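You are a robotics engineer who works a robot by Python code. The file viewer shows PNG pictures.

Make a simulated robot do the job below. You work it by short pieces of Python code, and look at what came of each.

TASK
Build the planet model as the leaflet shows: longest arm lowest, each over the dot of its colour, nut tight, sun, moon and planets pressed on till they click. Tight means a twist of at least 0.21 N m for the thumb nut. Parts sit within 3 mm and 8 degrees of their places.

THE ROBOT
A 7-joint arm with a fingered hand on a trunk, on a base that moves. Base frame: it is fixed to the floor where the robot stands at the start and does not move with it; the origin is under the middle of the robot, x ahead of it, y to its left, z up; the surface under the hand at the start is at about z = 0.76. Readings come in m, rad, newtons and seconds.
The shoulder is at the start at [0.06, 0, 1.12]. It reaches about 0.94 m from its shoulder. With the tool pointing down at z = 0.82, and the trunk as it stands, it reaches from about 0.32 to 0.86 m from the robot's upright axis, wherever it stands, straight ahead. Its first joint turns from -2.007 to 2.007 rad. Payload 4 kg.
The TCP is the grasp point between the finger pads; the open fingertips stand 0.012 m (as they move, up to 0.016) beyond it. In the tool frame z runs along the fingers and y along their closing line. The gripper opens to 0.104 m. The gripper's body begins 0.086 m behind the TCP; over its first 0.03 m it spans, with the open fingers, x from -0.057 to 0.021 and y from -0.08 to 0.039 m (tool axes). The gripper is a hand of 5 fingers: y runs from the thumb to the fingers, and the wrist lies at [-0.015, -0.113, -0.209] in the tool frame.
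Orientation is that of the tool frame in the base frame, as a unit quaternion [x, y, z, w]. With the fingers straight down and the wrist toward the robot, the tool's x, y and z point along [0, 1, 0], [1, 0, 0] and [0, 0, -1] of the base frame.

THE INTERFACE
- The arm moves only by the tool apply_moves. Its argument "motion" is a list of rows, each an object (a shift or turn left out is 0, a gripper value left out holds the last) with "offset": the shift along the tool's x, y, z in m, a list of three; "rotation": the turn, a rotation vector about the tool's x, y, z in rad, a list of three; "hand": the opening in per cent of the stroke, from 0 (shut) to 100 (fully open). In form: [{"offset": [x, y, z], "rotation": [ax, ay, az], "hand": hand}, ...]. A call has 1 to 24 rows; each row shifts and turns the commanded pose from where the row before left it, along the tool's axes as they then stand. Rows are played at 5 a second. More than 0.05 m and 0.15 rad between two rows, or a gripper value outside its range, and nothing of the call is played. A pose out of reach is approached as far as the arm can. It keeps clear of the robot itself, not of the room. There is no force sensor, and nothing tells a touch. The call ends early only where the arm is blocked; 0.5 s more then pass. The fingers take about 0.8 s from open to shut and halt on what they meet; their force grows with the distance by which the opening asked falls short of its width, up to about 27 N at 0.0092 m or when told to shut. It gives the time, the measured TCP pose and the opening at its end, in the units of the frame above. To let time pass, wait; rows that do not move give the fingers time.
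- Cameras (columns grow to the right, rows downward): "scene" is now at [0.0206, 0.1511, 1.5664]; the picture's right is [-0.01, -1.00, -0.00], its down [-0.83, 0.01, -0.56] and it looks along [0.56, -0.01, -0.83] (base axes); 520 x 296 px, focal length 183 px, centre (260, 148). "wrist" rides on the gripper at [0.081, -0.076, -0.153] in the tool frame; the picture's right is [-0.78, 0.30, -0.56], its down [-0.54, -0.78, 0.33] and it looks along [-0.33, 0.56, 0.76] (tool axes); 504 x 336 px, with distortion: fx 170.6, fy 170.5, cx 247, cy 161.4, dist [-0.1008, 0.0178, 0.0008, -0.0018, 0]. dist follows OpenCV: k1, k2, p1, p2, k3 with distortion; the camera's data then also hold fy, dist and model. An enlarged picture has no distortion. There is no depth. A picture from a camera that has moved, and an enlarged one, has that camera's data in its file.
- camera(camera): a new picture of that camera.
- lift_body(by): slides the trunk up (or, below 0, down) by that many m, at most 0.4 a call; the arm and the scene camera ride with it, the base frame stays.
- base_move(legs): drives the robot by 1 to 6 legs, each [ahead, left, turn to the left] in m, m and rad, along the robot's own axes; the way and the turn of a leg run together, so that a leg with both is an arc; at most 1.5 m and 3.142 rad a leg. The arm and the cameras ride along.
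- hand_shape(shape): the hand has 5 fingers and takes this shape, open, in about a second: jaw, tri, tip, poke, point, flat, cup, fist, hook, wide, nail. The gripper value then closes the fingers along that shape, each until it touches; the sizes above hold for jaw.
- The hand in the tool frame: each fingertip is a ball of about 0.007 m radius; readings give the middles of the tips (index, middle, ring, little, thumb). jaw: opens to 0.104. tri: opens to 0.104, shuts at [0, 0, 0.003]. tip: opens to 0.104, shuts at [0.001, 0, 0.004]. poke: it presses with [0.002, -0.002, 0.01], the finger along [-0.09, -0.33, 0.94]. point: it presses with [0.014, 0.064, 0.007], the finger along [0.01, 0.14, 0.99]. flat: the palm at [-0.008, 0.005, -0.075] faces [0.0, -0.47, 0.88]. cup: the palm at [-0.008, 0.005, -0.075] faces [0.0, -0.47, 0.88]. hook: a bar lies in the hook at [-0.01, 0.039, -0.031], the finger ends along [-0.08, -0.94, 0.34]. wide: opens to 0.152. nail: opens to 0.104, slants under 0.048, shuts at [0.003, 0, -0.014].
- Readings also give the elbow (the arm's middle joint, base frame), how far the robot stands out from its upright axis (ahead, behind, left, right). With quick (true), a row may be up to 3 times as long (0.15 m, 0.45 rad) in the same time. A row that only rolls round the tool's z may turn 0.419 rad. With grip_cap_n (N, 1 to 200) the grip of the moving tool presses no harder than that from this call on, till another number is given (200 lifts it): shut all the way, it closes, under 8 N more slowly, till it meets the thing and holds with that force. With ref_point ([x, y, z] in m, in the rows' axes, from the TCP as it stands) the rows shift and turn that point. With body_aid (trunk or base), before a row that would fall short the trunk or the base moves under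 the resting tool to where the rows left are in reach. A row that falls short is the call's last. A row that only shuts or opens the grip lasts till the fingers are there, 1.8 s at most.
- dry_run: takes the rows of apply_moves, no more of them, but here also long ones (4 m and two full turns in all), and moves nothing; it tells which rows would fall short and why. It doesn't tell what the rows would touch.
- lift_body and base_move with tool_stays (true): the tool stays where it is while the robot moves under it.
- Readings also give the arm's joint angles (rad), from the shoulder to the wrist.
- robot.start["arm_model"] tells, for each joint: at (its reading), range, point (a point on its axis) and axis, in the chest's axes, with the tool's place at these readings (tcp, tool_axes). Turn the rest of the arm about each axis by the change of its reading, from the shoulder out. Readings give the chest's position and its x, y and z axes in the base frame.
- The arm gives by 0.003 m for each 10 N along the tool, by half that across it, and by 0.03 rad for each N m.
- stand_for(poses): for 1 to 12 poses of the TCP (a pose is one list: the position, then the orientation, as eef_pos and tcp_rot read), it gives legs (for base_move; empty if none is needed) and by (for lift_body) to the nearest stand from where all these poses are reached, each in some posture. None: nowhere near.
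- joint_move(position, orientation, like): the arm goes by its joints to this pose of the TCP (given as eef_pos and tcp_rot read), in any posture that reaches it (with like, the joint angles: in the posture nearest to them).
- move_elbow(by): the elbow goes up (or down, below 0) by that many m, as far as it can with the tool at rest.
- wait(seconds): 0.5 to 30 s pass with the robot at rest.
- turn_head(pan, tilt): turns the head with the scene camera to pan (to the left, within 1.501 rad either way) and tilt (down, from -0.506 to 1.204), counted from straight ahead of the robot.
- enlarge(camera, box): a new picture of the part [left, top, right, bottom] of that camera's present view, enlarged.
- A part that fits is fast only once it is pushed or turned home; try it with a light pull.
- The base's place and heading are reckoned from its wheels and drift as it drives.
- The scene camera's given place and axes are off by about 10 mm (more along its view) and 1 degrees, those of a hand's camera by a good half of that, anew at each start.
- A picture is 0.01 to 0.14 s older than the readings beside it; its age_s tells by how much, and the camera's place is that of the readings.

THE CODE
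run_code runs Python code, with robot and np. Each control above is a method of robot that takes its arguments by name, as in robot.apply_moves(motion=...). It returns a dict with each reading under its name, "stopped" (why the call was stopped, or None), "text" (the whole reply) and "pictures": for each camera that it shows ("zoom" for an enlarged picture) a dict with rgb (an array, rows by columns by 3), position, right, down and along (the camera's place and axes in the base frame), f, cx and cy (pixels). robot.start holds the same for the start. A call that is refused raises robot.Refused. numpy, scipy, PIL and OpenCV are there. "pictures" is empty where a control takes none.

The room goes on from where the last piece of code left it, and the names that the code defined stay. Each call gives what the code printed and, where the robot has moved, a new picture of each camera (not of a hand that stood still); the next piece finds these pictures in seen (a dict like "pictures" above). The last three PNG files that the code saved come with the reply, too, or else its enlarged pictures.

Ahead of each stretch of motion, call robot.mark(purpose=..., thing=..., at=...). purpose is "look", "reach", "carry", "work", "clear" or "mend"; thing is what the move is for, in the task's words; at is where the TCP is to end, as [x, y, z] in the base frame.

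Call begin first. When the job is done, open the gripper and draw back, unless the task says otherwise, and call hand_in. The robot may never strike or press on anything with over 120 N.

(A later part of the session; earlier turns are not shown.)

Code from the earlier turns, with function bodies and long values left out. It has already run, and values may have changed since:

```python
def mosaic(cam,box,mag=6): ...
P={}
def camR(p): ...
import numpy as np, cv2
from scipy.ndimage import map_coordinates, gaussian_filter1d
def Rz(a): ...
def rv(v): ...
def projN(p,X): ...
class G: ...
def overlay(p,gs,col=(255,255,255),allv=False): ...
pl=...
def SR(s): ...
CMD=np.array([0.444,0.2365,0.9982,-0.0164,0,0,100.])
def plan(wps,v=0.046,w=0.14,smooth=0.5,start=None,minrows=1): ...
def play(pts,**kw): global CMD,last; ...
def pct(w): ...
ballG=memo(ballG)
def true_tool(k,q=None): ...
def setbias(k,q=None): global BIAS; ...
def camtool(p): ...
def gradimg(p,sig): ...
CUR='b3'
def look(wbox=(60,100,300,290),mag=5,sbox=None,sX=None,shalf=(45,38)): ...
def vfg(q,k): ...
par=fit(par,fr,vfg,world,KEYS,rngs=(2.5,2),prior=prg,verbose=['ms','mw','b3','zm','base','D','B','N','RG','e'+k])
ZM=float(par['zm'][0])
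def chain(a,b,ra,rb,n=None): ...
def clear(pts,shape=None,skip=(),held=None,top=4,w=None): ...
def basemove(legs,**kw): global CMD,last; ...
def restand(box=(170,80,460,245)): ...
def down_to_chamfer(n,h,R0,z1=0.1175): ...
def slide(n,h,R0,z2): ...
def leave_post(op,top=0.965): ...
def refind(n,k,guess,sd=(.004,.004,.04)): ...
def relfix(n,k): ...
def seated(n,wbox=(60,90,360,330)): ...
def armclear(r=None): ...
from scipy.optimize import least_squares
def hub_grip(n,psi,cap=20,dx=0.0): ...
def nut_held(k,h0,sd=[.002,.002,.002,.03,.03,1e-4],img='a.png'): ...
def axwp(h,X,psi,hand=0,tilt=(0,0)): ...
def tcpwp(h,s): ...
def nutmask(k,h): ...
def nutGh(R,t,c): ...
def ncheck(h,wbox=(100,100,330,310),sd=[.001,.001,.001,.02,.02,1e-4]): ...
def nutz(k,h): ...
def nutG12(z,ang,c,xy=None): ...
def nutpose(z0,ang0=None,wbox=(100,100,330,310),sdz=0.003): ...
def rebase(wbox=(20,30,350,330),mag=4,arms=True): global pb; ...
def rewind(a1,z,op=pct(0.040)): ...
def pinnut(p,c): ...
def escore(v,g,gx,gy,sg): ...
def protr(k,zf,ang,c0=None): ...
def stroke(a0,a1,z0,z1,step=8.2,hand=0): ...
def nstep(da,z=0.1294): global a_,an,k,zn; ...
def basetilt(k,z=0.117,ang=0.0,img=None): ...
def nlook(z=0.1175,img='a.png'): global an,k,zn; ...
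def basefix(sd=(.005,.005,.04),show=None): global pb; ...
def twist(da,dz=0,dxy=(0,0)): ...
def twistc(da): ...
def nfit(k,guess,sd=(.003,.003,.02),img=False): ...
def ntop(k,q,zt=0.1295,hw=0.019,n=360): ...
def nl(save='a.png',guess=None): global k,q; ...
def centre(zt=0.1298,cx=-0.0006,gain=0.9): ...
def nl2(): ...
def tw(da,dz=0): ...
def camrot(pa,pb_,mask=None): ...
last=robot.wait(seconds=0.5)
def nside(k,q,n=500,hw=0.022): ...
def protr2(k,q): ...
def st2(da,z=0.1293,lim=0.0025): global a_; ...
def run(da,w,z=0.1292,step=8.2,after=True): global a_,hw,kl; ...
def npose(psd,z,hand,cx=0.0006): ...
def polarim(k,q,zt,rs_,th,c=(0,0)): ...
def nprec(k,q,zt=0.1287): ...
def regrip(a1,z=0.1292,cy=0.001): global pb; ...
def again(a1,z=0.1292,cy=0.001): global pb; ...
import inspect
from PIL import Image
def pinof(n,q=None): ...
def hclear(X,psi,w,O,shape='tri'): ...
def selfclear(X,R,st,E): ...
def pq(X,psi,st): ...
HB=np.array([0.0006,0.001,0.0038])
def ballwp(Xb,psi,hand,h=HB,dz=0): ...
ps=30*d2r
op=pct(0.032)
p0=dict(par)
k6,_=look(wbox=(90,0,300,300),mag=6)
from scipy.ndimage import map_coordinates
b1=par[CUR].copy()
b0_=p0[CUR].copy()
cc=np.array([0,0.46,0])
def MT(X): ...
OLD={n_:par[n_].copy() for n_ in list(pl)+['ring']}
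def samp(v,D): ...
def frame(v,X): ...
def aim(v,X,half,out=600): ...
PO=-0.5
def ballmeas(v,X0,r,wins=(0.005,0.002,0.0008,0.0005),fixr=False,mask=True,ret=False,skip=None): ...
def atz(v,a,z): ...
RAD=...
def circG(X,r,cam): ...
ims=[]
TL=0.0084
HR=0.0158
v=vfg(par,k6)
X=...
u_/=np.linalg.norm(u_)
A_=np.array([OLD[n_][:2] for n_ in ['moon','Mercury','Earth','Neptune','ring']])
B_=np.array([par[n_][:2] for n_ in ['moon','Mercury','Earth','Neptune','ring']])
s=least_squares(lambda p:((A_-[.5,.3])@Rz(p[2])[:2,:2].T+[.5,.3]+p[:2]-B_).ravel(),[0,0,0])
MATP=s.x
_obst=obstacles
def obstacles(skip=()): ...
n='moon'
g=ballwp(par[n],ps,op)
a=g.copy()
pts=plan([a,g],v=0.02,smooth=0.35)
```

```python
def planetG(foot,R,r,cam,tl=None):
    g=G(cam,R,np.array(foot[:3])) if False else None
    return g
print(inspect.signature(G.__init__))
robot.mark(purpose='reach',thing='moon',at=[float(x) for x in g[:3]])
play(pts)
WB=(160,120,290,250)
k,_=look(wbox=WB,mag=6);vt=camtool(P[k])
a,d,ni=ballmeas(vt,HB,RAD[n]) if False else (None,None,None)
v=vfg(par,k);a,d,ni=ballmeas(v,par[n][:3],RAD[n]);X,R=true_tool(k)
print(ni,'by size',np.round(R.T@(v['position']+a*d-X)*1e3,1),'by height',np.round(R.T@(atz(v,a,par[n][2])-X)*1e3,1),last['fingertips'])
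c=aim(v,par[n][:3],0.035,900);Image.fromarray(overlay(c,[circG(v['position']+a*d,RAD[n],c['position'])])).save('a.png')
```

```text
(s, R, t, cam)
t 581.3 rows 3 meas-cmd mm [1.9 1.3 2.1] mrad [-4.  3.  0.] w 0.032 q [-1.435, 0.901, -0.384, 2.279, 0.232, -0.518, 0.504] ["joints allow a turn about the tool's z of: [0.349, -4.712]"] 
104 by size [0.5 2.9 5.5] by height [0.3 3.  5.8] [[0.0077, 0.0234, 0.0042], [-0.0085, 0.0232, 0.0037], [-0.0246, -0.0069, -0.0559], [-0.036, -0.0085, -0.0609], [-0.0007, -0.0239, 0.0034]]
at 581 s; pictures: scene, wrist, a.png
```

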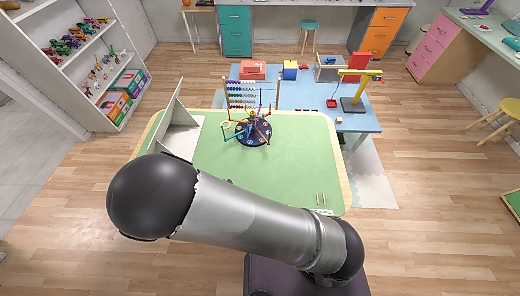

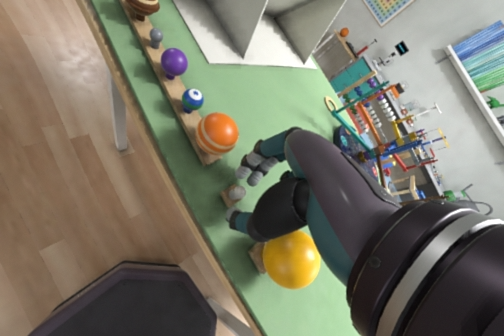

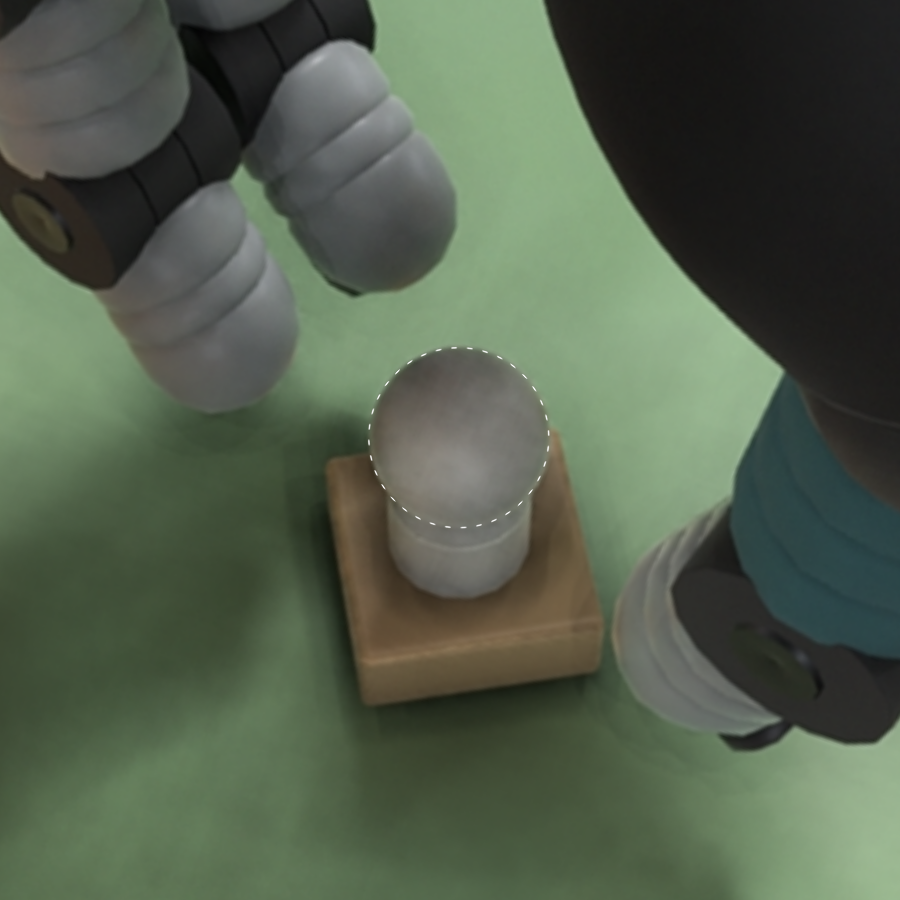

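```python
def inhand(k,n,guess,fixr=False,wins=(0.003,0.0015,0.0008,0.0005)):
    "ball's middle in the tool frame, from its outline"
    v=vfg(par,k);X,R=true_tool(k);a,d,ni=ballmeas(v,X+R@guess[:3],RAD[n],wins=wins,fixr=fixr)
    return R.T@(v['position']+a*d-X),ni
RAD['moon']=0.00698
s=CMD.copy();s[:3]+=SR(CMD)@[0.0001,0.0017,0.0016];s[6]=pct(0.020);c_=s.copy();c_[6]=0
r=play(np.vstack([CMD,s,c_]),grip_cap_n=10);print(last['fingertips'])
k,_=look(wbox=WB,mag=6);h,ni=inhand(k,n,HB);print(np.round(h*1e3,1),ni)
def showh(k,n,h,half=0.03,name='a.png',extra=[],X0=None,out=900):
    v=vfg(par,k);X,R=true_tool(k);Xb=X+R@h[:3];c=aim(v,Xb-[0,0,.008] if X0 is None else X0,half,out);cam=c['position']
    g=G(R@np.diag([1,-1,-1.]) if len(h)<6 else R@rv(h[3:6])@np.diag([1,-1,-1.]),Xb,cam);g.cyl([0,0],0.0057,-RAD[n]-TL,-RAD[n]*0.9);g.sph([0,0,0],RAD[n])
    I=overlay(c,[g]+[e(cam) for e in extra])
    if name: Image.fromarray(np.hstack([c['rgb'],I])).save(name)
    return I
showh(k,n,h);
```

```text
t 583.1 rows 2 meas-cmd mm [-0.5 -0.1  0.1] mrad [-4.  1.  1.] w 0.0033 q [-1.429, 0.908, -0.382, 2.274, 0.23, -0.52, 0.504] ["joints allow a turn about the tool's z of: [0.349, -4.712]"] 
[[0.0086, 0.0074, 0.0034], [-0.0089, 0.0011, 0.0015], [-0.0248, -0.0079, -0.0579], [-0.0366, -0.0083, -0.0644], [-0.0012, -0.003, 0.0008]]
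[4.5 2.4 3.8] 18
at 585 s; pictures: scene, wrist, a.png
```

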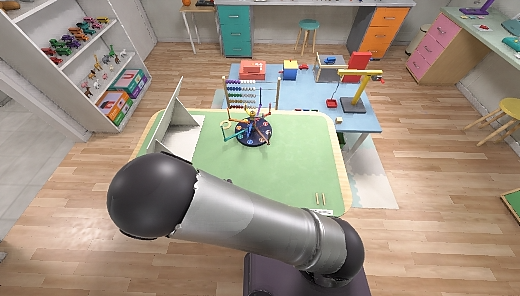

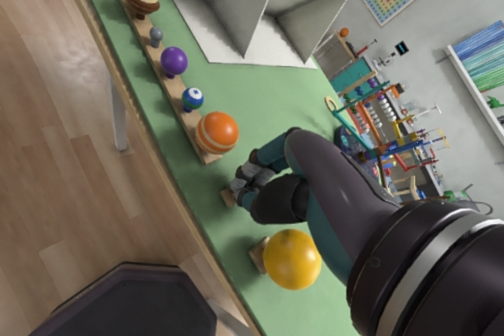

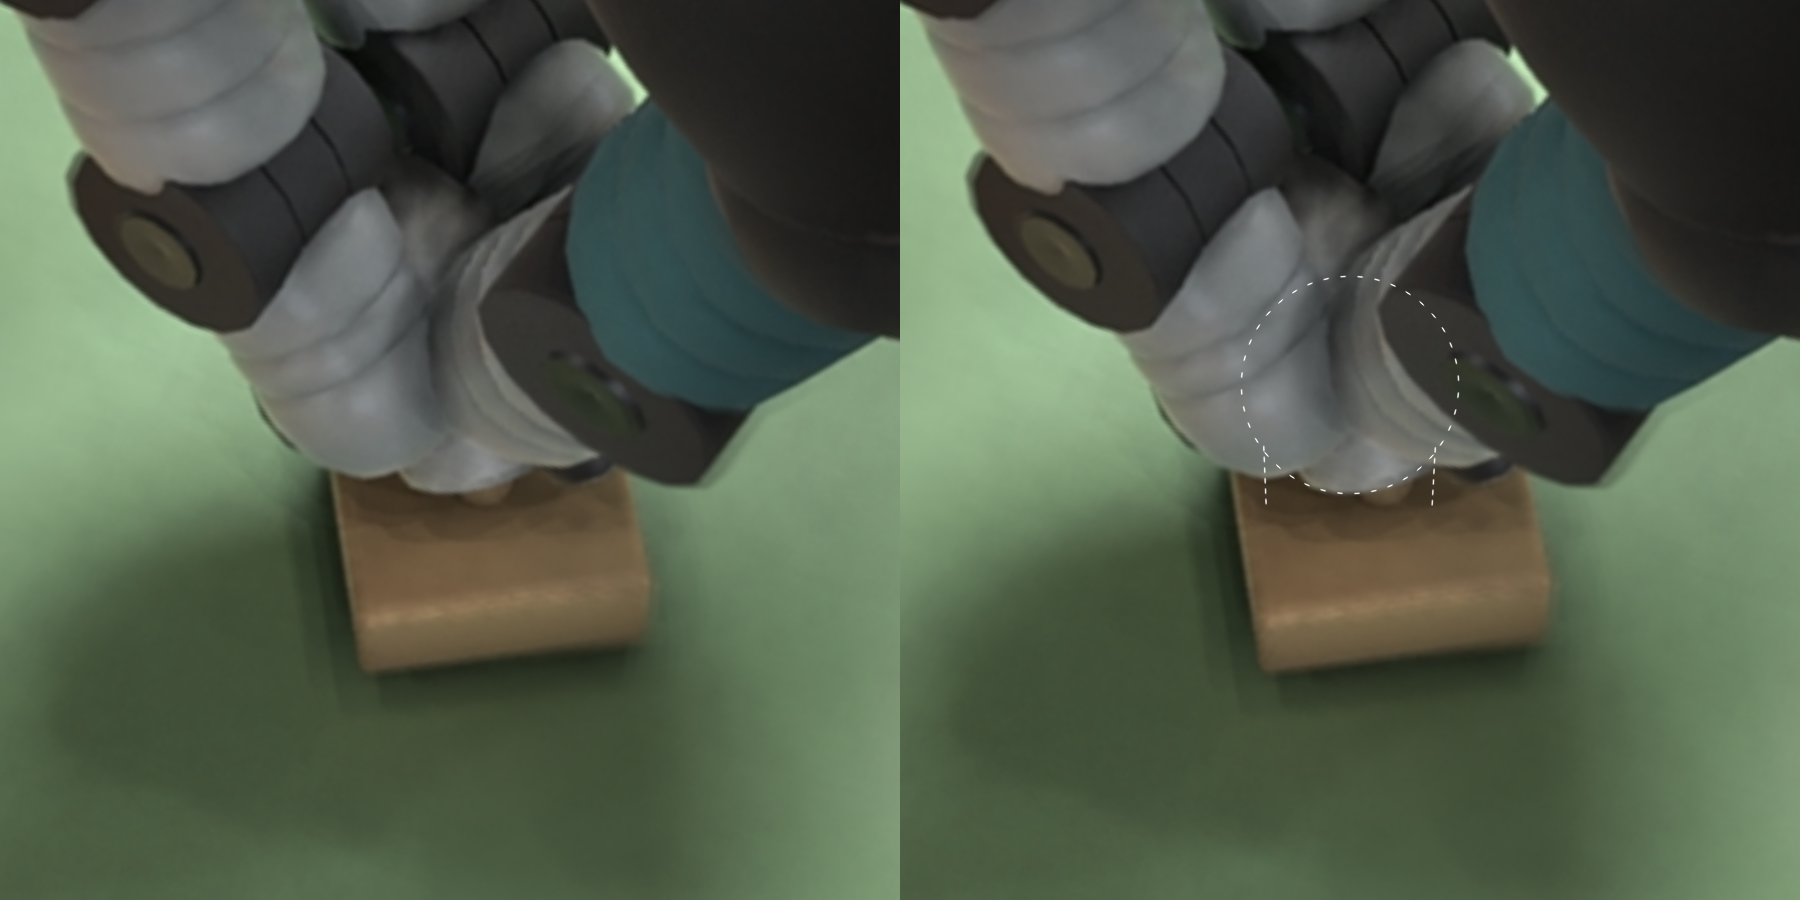

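```python
k2,_=look(wbox=WB,mag=6);v=vfg(par,k2);X,R=true_tool(k2)
c=aim(v,par[n][:3],0.022,1000);I=c['rgb'].astype(float);I=np.clip((I/255)**0.7*255*1.15,0,255).astype(np.uint8);c['rgb']=I
gs=[]
for t in np.array(last['fingertips'])[[0,1,4]]: gs.append(circG(X+R@t,0.007,c['position']))
g=G(np.eye(3),par[n][:3],c['position']);g.cyl([0,0],0.0018,-RAD[n]-TL,-RAD[n]-TL+0.006);gs.append(g)
Image.fromarray(np.hstack([I,overlay(c,gs,allv=True)])).resize((1800,900)).save('a.png')
rr=robot.camera(camera='wrist');print(rr.keys());print(last['text'])
```

```text
dict_keys(['stopped', 'text', 'taken', 'pictures'])
time: 583.1
eef_pos: [0.3004, 0.1654, 0.7914]
tcp_rot: [0.499, 0.866, 0.001, -0.002]
gripper_width: 0.0033
shape: tri
fingertips: [[0.0086, 0.0074, 0.0034], [-0.0089, 0.0011, 0.0015], [-0.0248, -0.0079, -0.0579], [-0.0366, -0.0083, -0.0644], [-0.0012, -0.003, 0.0008]]
joint angles: [-1.429, 0.908, -0.382, 2.274, 0.23, -0.52, 0.504]
elbow: [0.1162, 0.1319, 1.3368]
joints allow a turn about the tool's z of: [0.349, -4.712]
trunk travel left (down, up): [-0.701, 0.289]
robot x, y, heading: [0.0122, -0.1351, -0.013]
stands out: [0.336, 0.276, 0.353, 0.276]
chest position: [0.0148, -0.1359, 1.1218]
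chest axes: [[1.0, -0.0075, -0.0002], [0.0075, 1.0, -0.0018], [0.0002, 0.0018, 1.0]]
head pan, tilt: [-0.014, 0.976]
at 585 s; pictures: a.png
```

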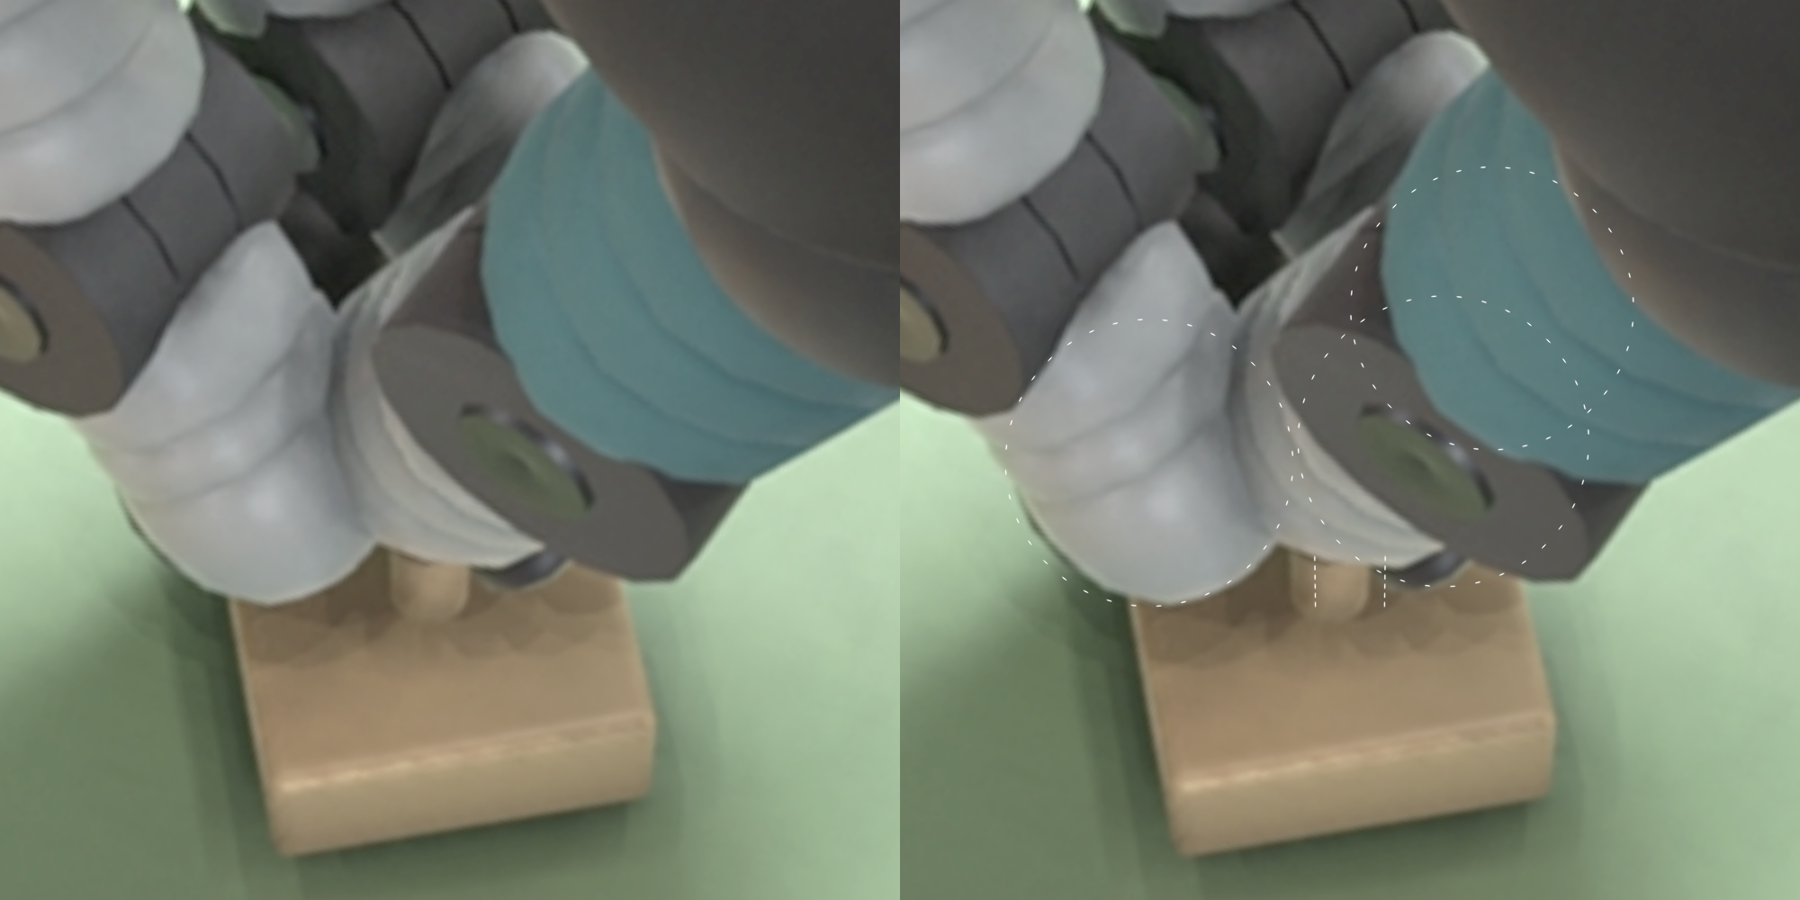

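```python
kk,_=look(wbox=(60,0,420,336),mag=4);I=P[kk]['rgb'];print(I.shape)
Image.fromarray(I).resize((1700,int(1700*I.shape[0]/I.shape[1]))).save('a.png')
S=mosaic('scene',(100,80,400,296),5);Image.fromarray(S['rgb']).save('b.png')
c=aim(vfg(par,k2),par[n][:3]+[0.005,0.003,0.01],0.04,1200);Image.fromarray(np.clip((c['rgb']/255)**0.6*255*1.1,0,255).astype(np.uint8)).save('c.png')
```

```text
(1581, 1727, 3)
at 585 s; pictures: a.png, b.png, c.png
```

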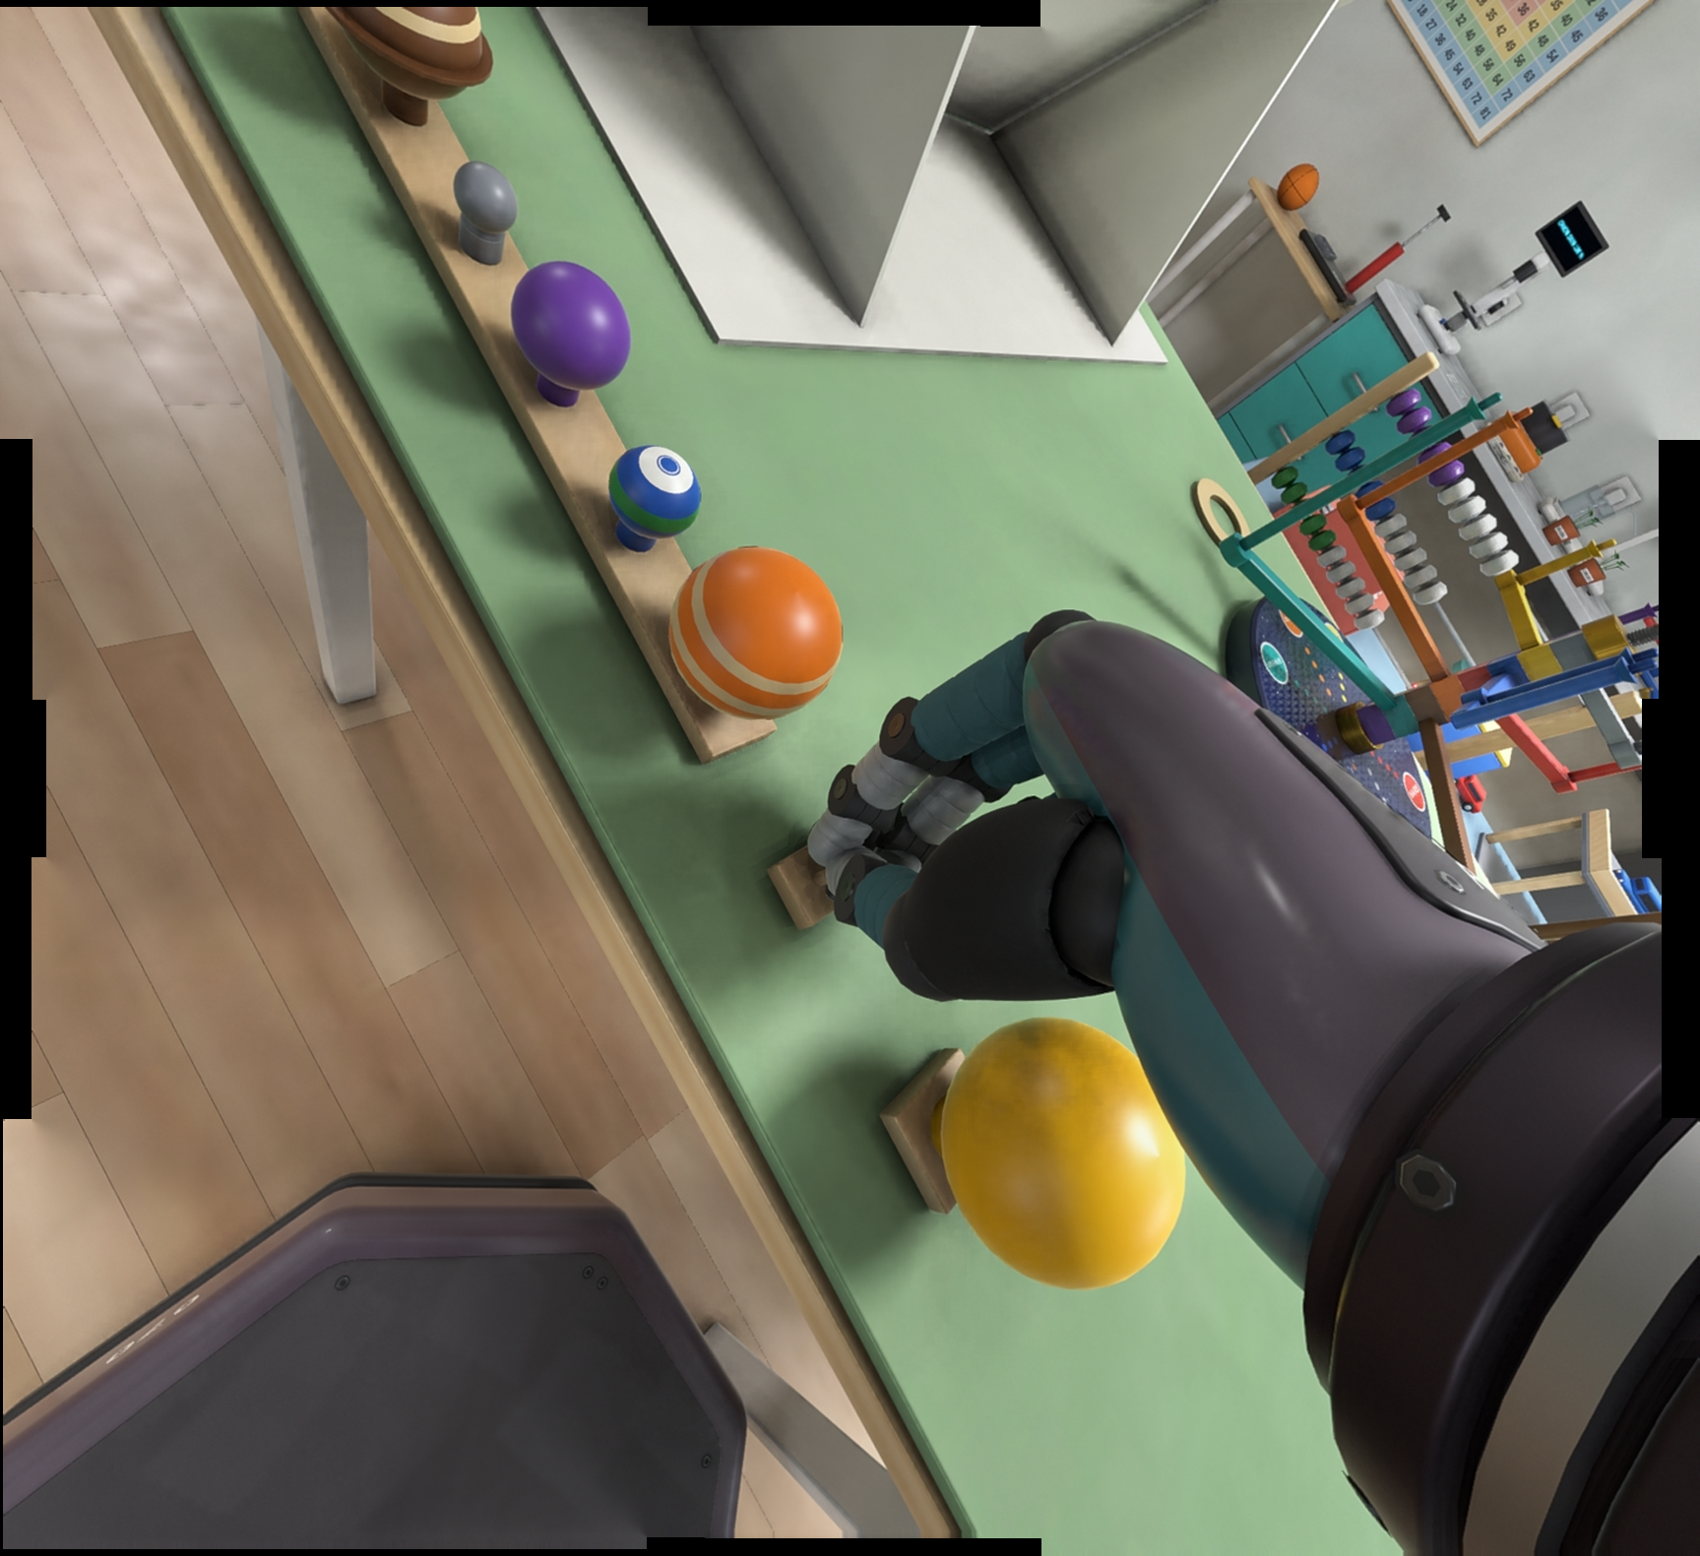

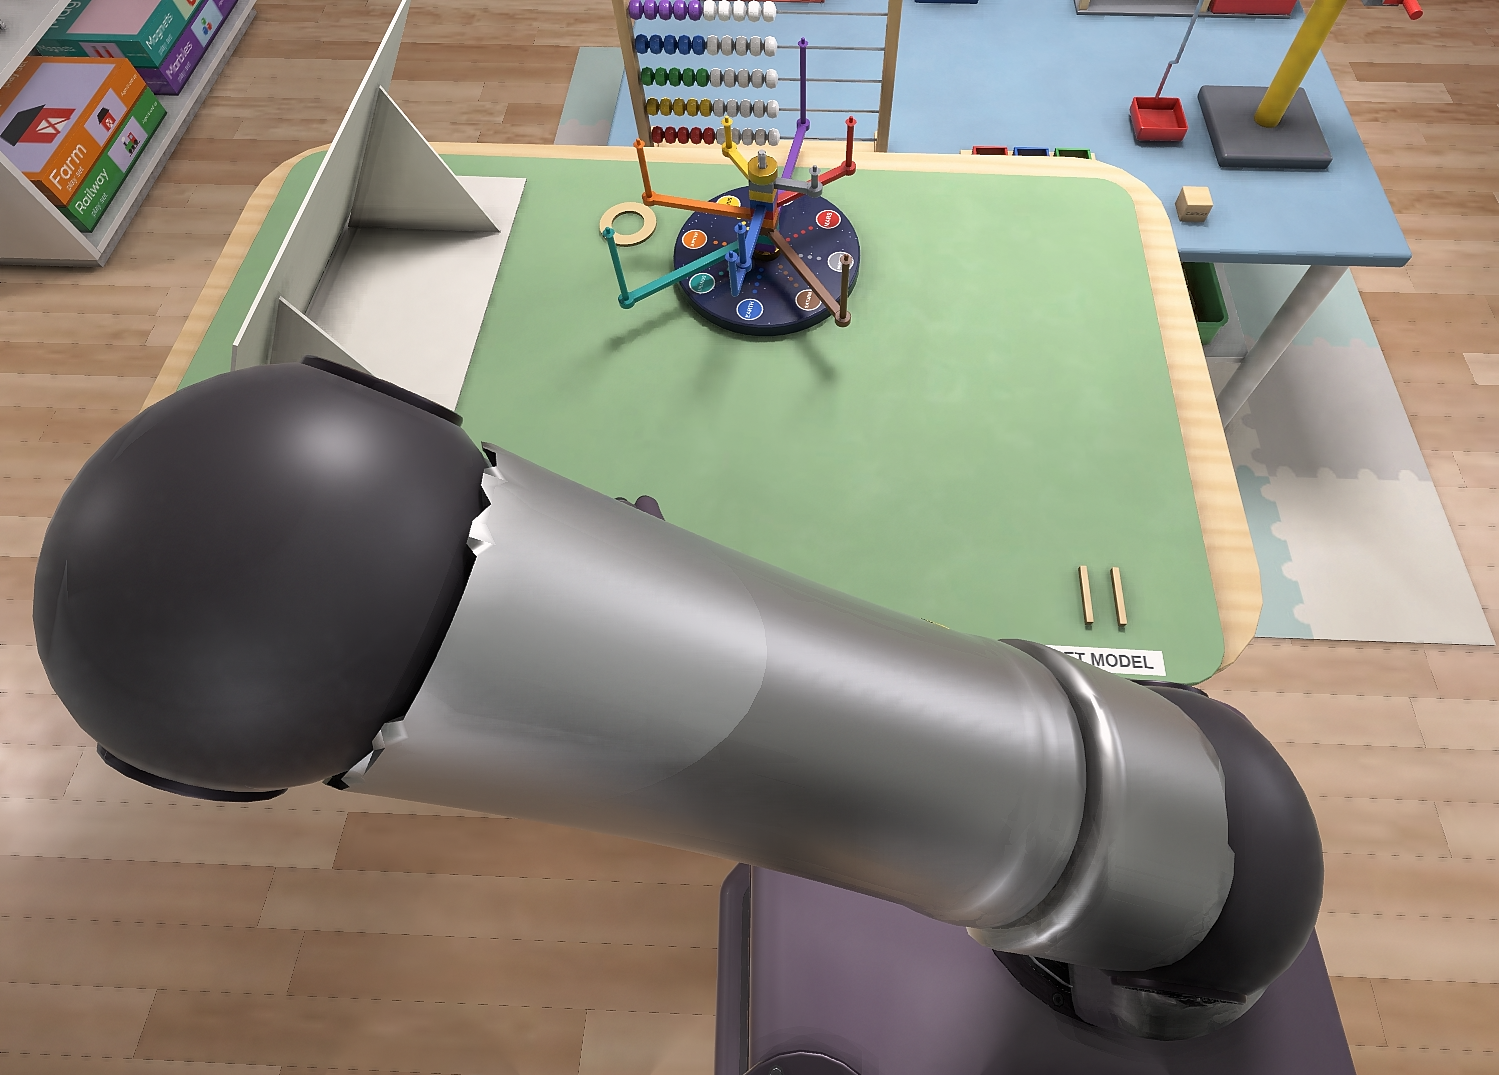

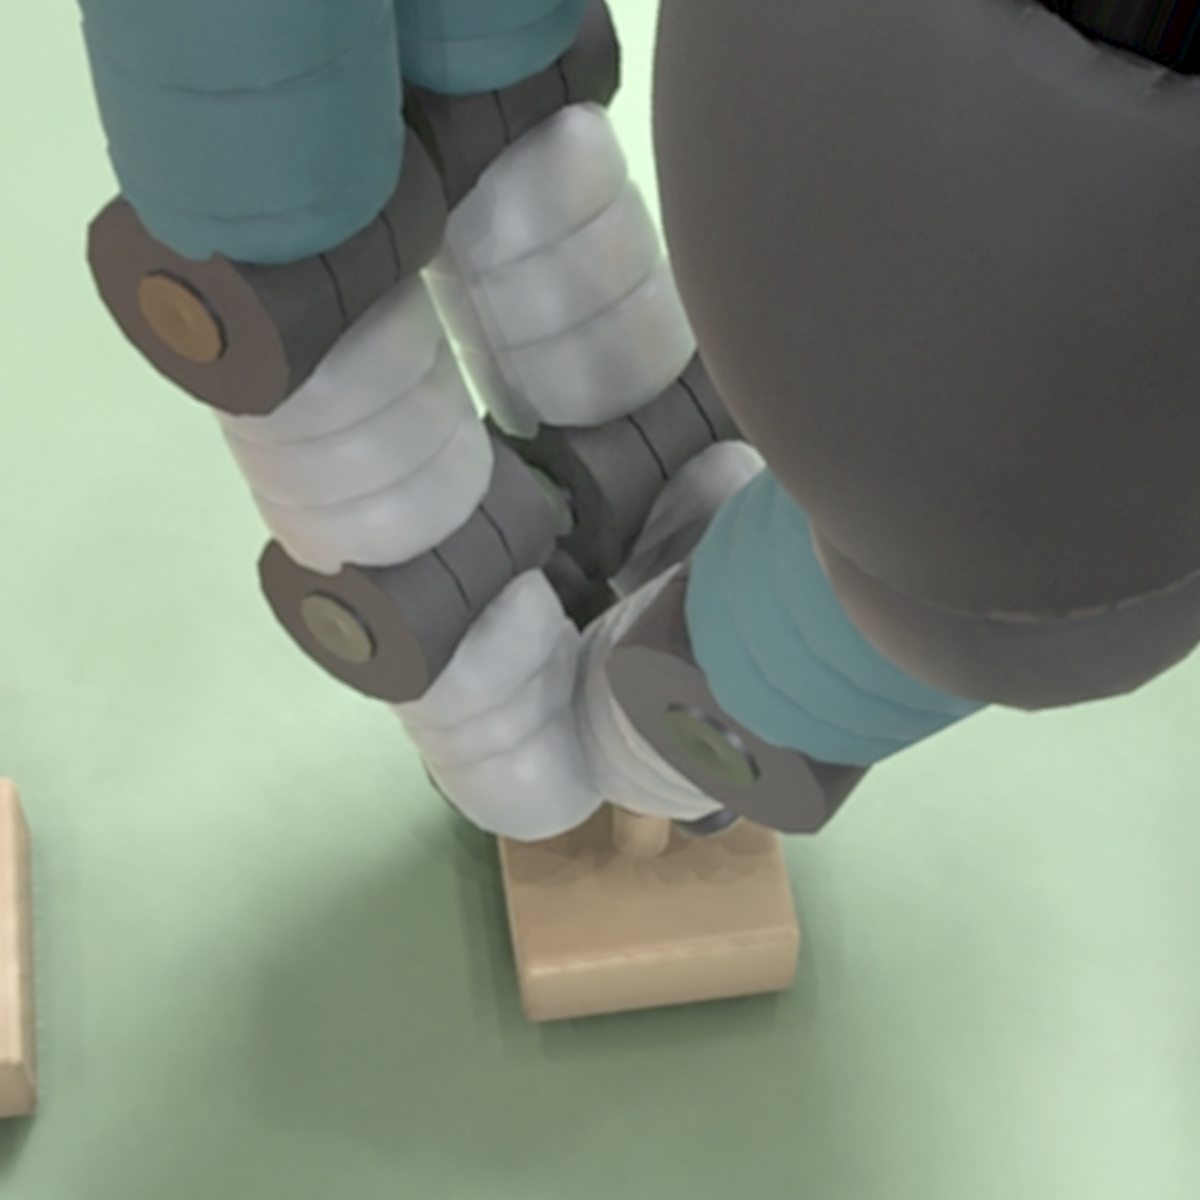

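```python
robot.mark(purpose='mend',thing='moon',at=[0.300,0.165,0.791])
last=robot.wait(seconds=0.5);print(last['gripper_width'],last['fingertips'],last['eef_pos'])
k3,_=look(wbox=WB,mag=6);v=vfg(par,k3);X,R=true_tool(k3)
c=aim(v,X+R@[0,0.008,-0.004],0.018,900);I=c['rgb'].astype(float);I=np.clip((I/255)**0.6*255*1.3,0,255).astype(np.uint8);c['rgb']=I
gs=[circG(X+R@t,0.007,c['position']) for t in np.array(last['fingertips'])[[0,1,4]]]
c0=aim(vfg(par,k),X+R@[0,0.008,-0.004],0.018,900);I0=np.clip((c0['rgb']/255)**0.6*255*1.3,0,255).astype(np.uint8)
Image.fromarray(np.hstack([I0,overlay(c,gs,allv=True)])).save('a.png')
```

```text
0.0001 [[0.0079, 0.0059, 0.0032], [-0.0092, -0.0003, 0.0001], [-0.0253, -0.0041, -0.0648], [-0.0376, -0.0065, -0.0701], [0.0009, 0.0018, -0.0004]] [0.3011, 0.1678, 0.7933]
at 586 s; pictures: scene, wrist, a.png
```

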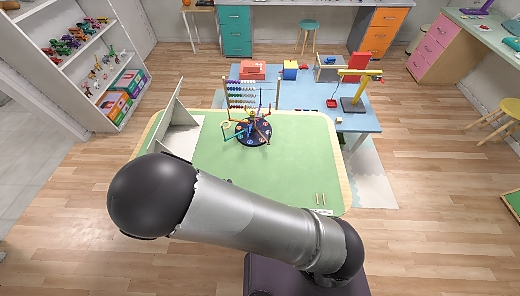

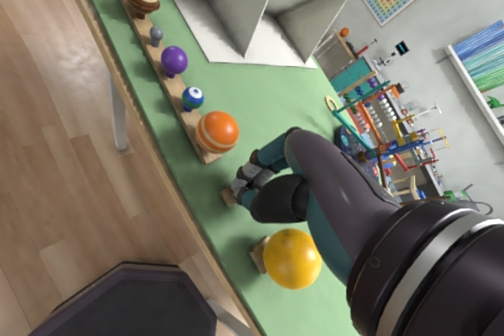

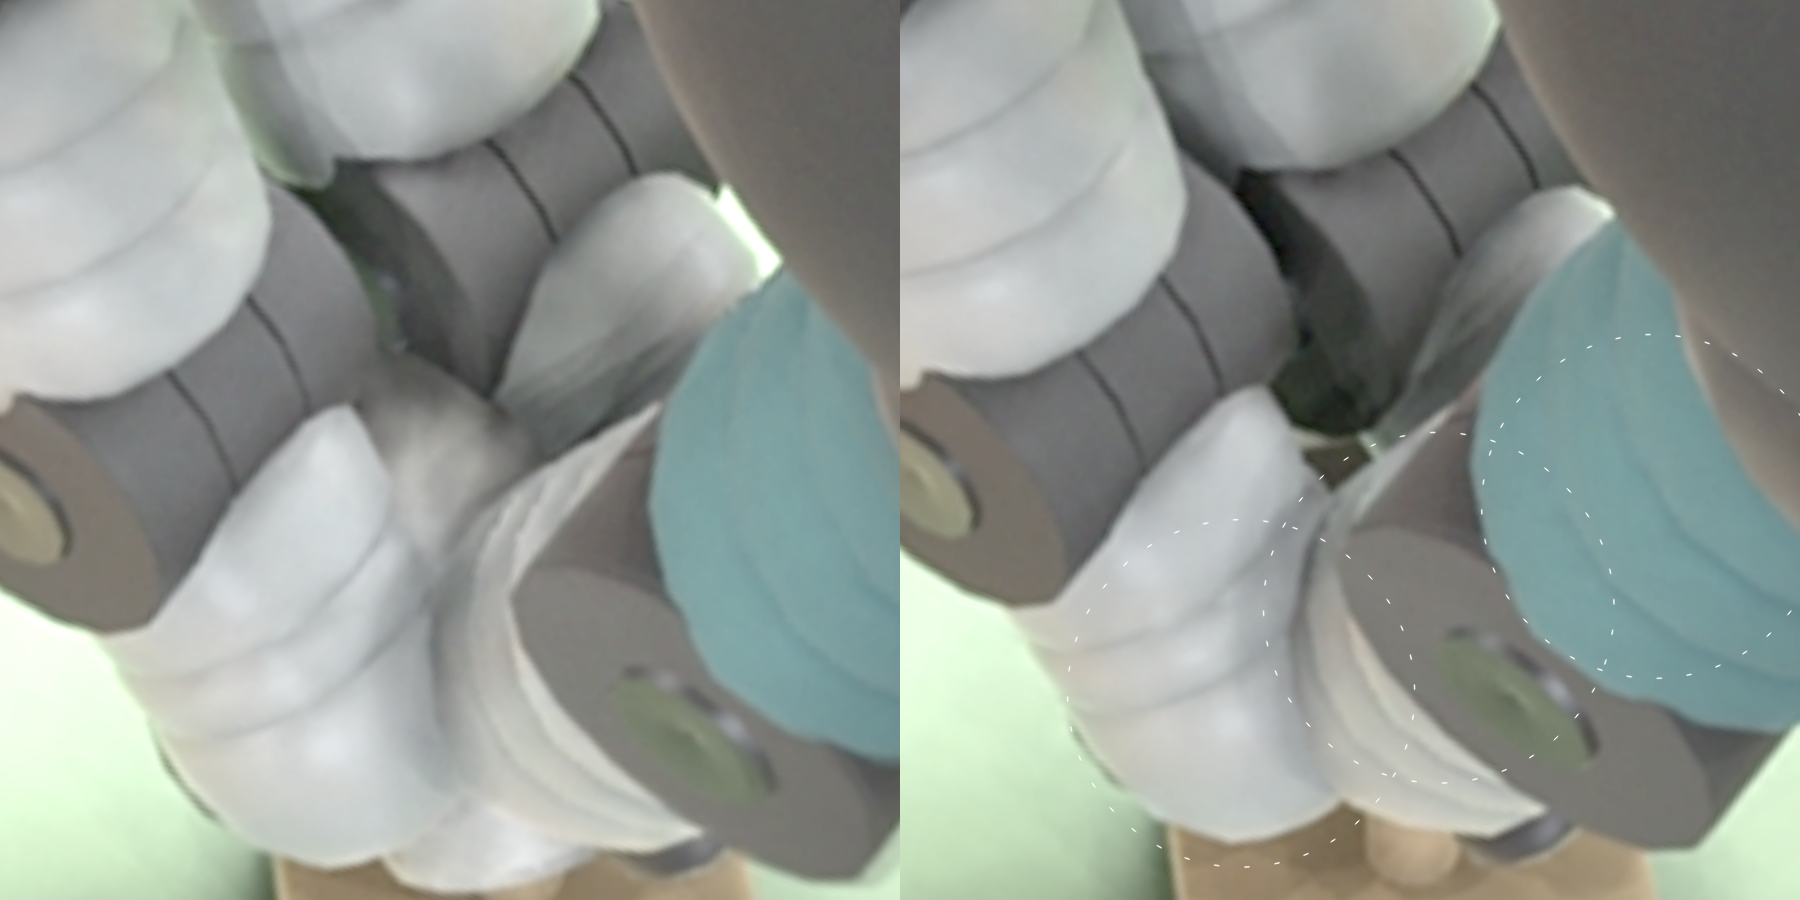

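```python
u=CMD.copy();u[2]+=0.075
robot.mark(purpose='mend',thing='moon',at=[float(x) for x in u[:3]])
play(plan([u],v=0.025,smooth=0.3))
kk,_=look(wbox=(60,0,420,336),mag=4);I=P[kk]['rgb']
Image.fromarray(I).resize((1700,int(1700*I.shape[0]/I.shape[1]))).save('a.png')
```

```text
t 587.3 rows 4 meas-cmd mm [1.4 2.5 1.4] mrad [-5.  4.  2.] w 0.0001 q [-1.539, 0.637, -0.525, 2.337, 0.232, -0.309, 0.417] ["joints allow a turn about the tool's z of: [0.175, -4.538]"]
at 587 s; pictures: scene, wrist, a.png
```

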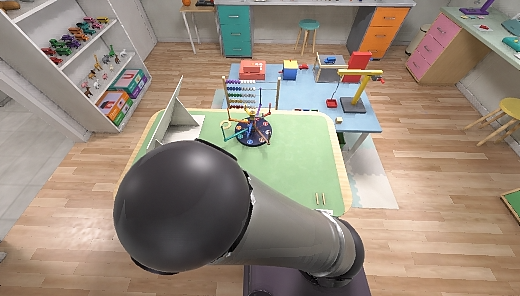

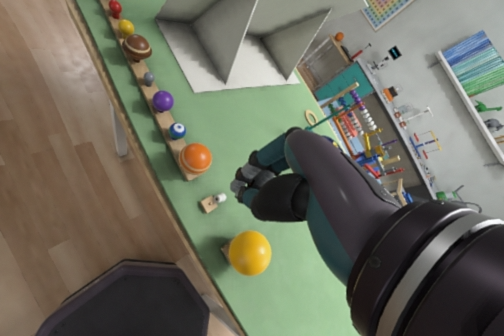

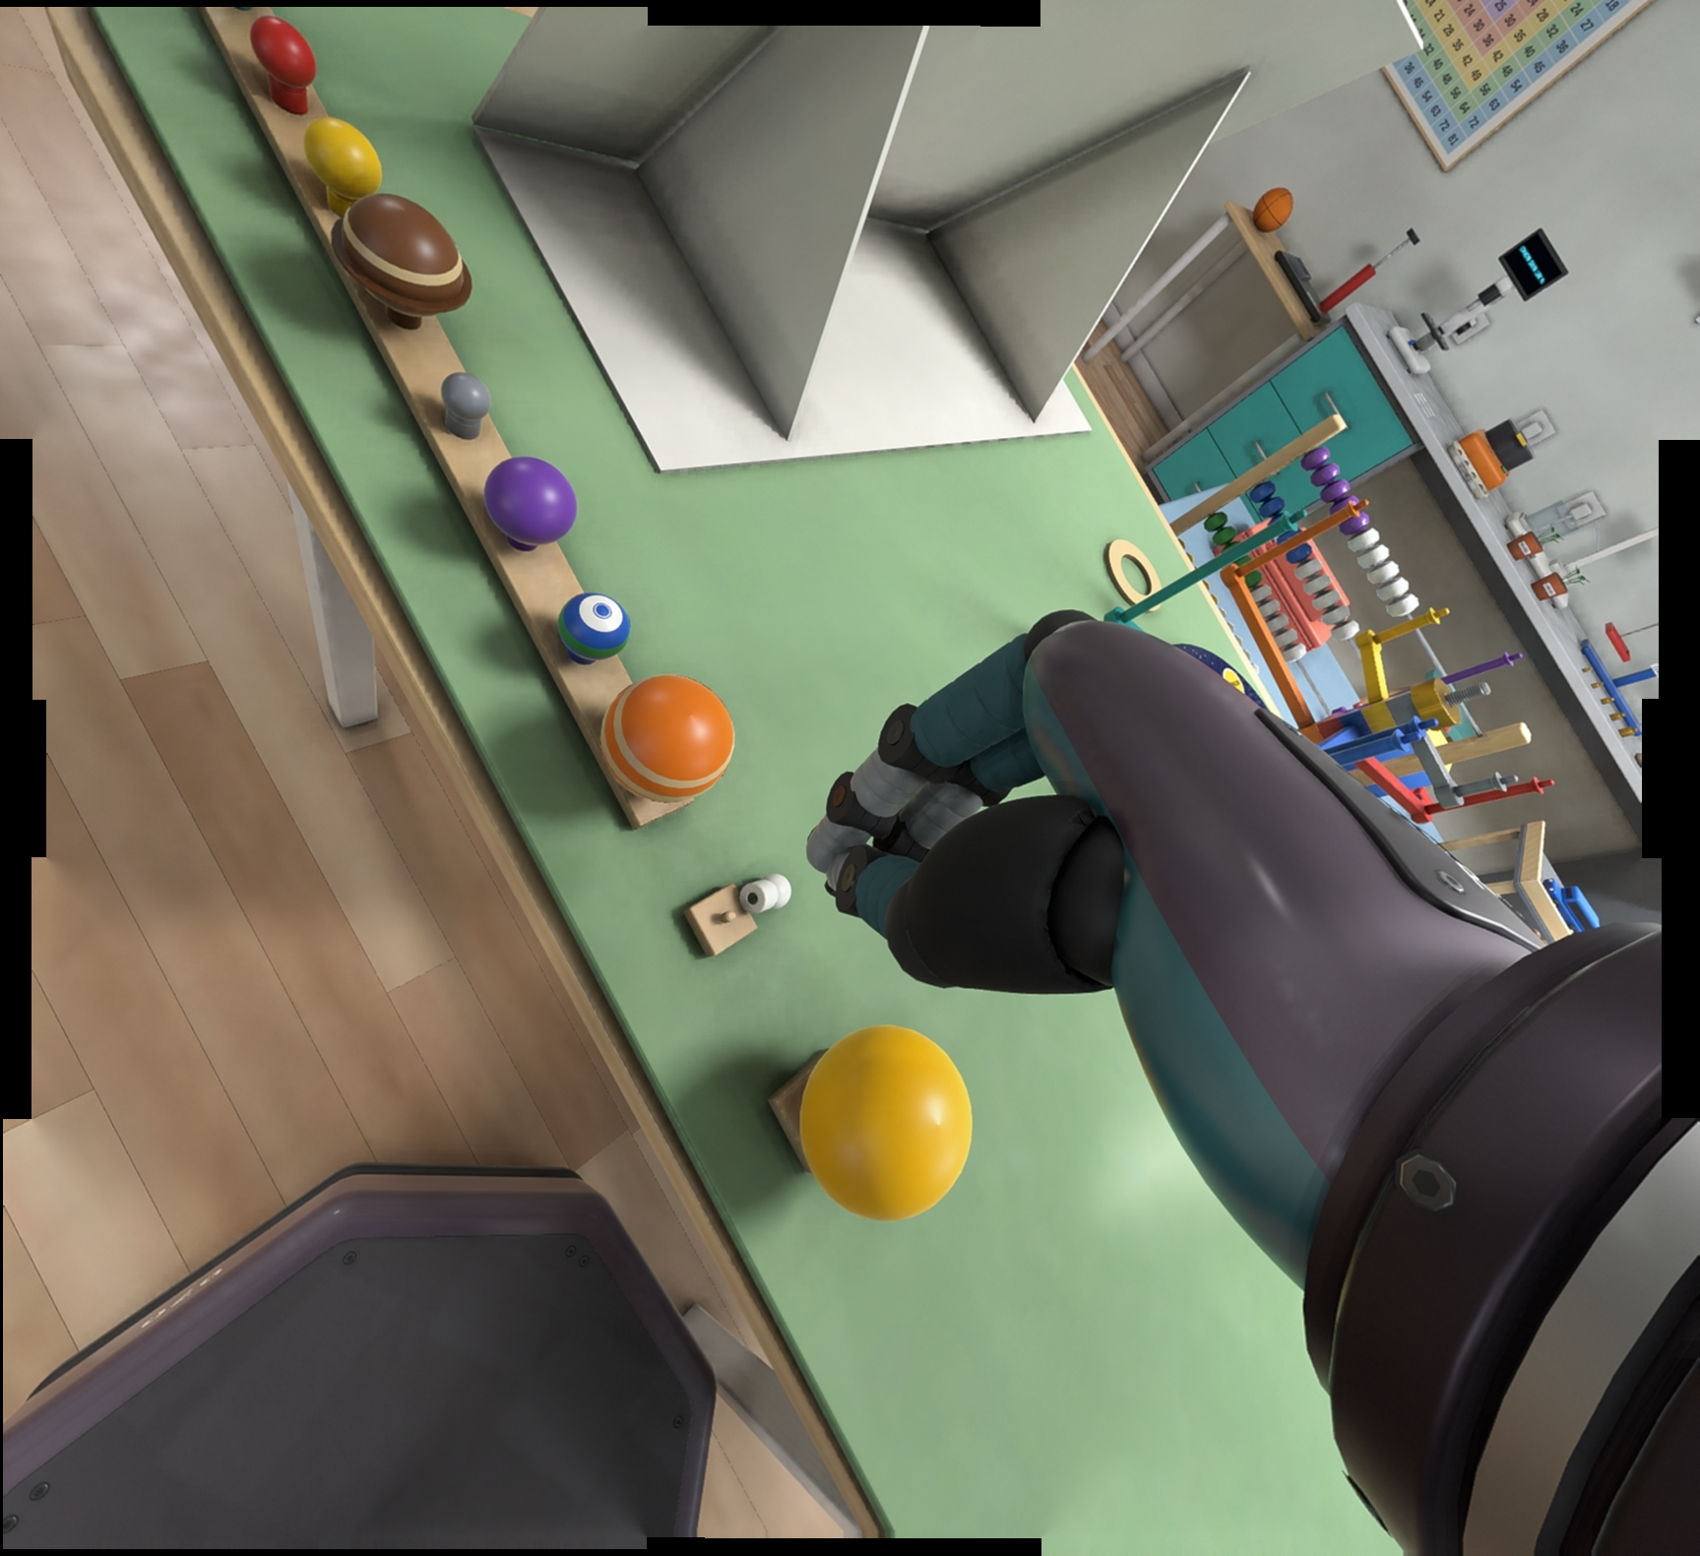

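```python
k,_=look(wbox=(180,170,264,226),mag=6);v=vfg(par,k)
Xg=np.array([0.322,0.172,ZM+0.007])
c=aim(v,Xg-[0.008,0,0],0.026,1300);Image.fromarray(c['rgb']).save('a.png');print(c['position'],c['right'],c['down'],c['along'],c['f'])
```

```text
[0.2006 0.1948 1.0213] [-0.1971 -0.9804  0.    ] [-0.8886  0.1787 -0.4224] [ 0.4141 -0.0833 -0.9064] 6846.37185409813
at 587 s; pictures: a.png
```

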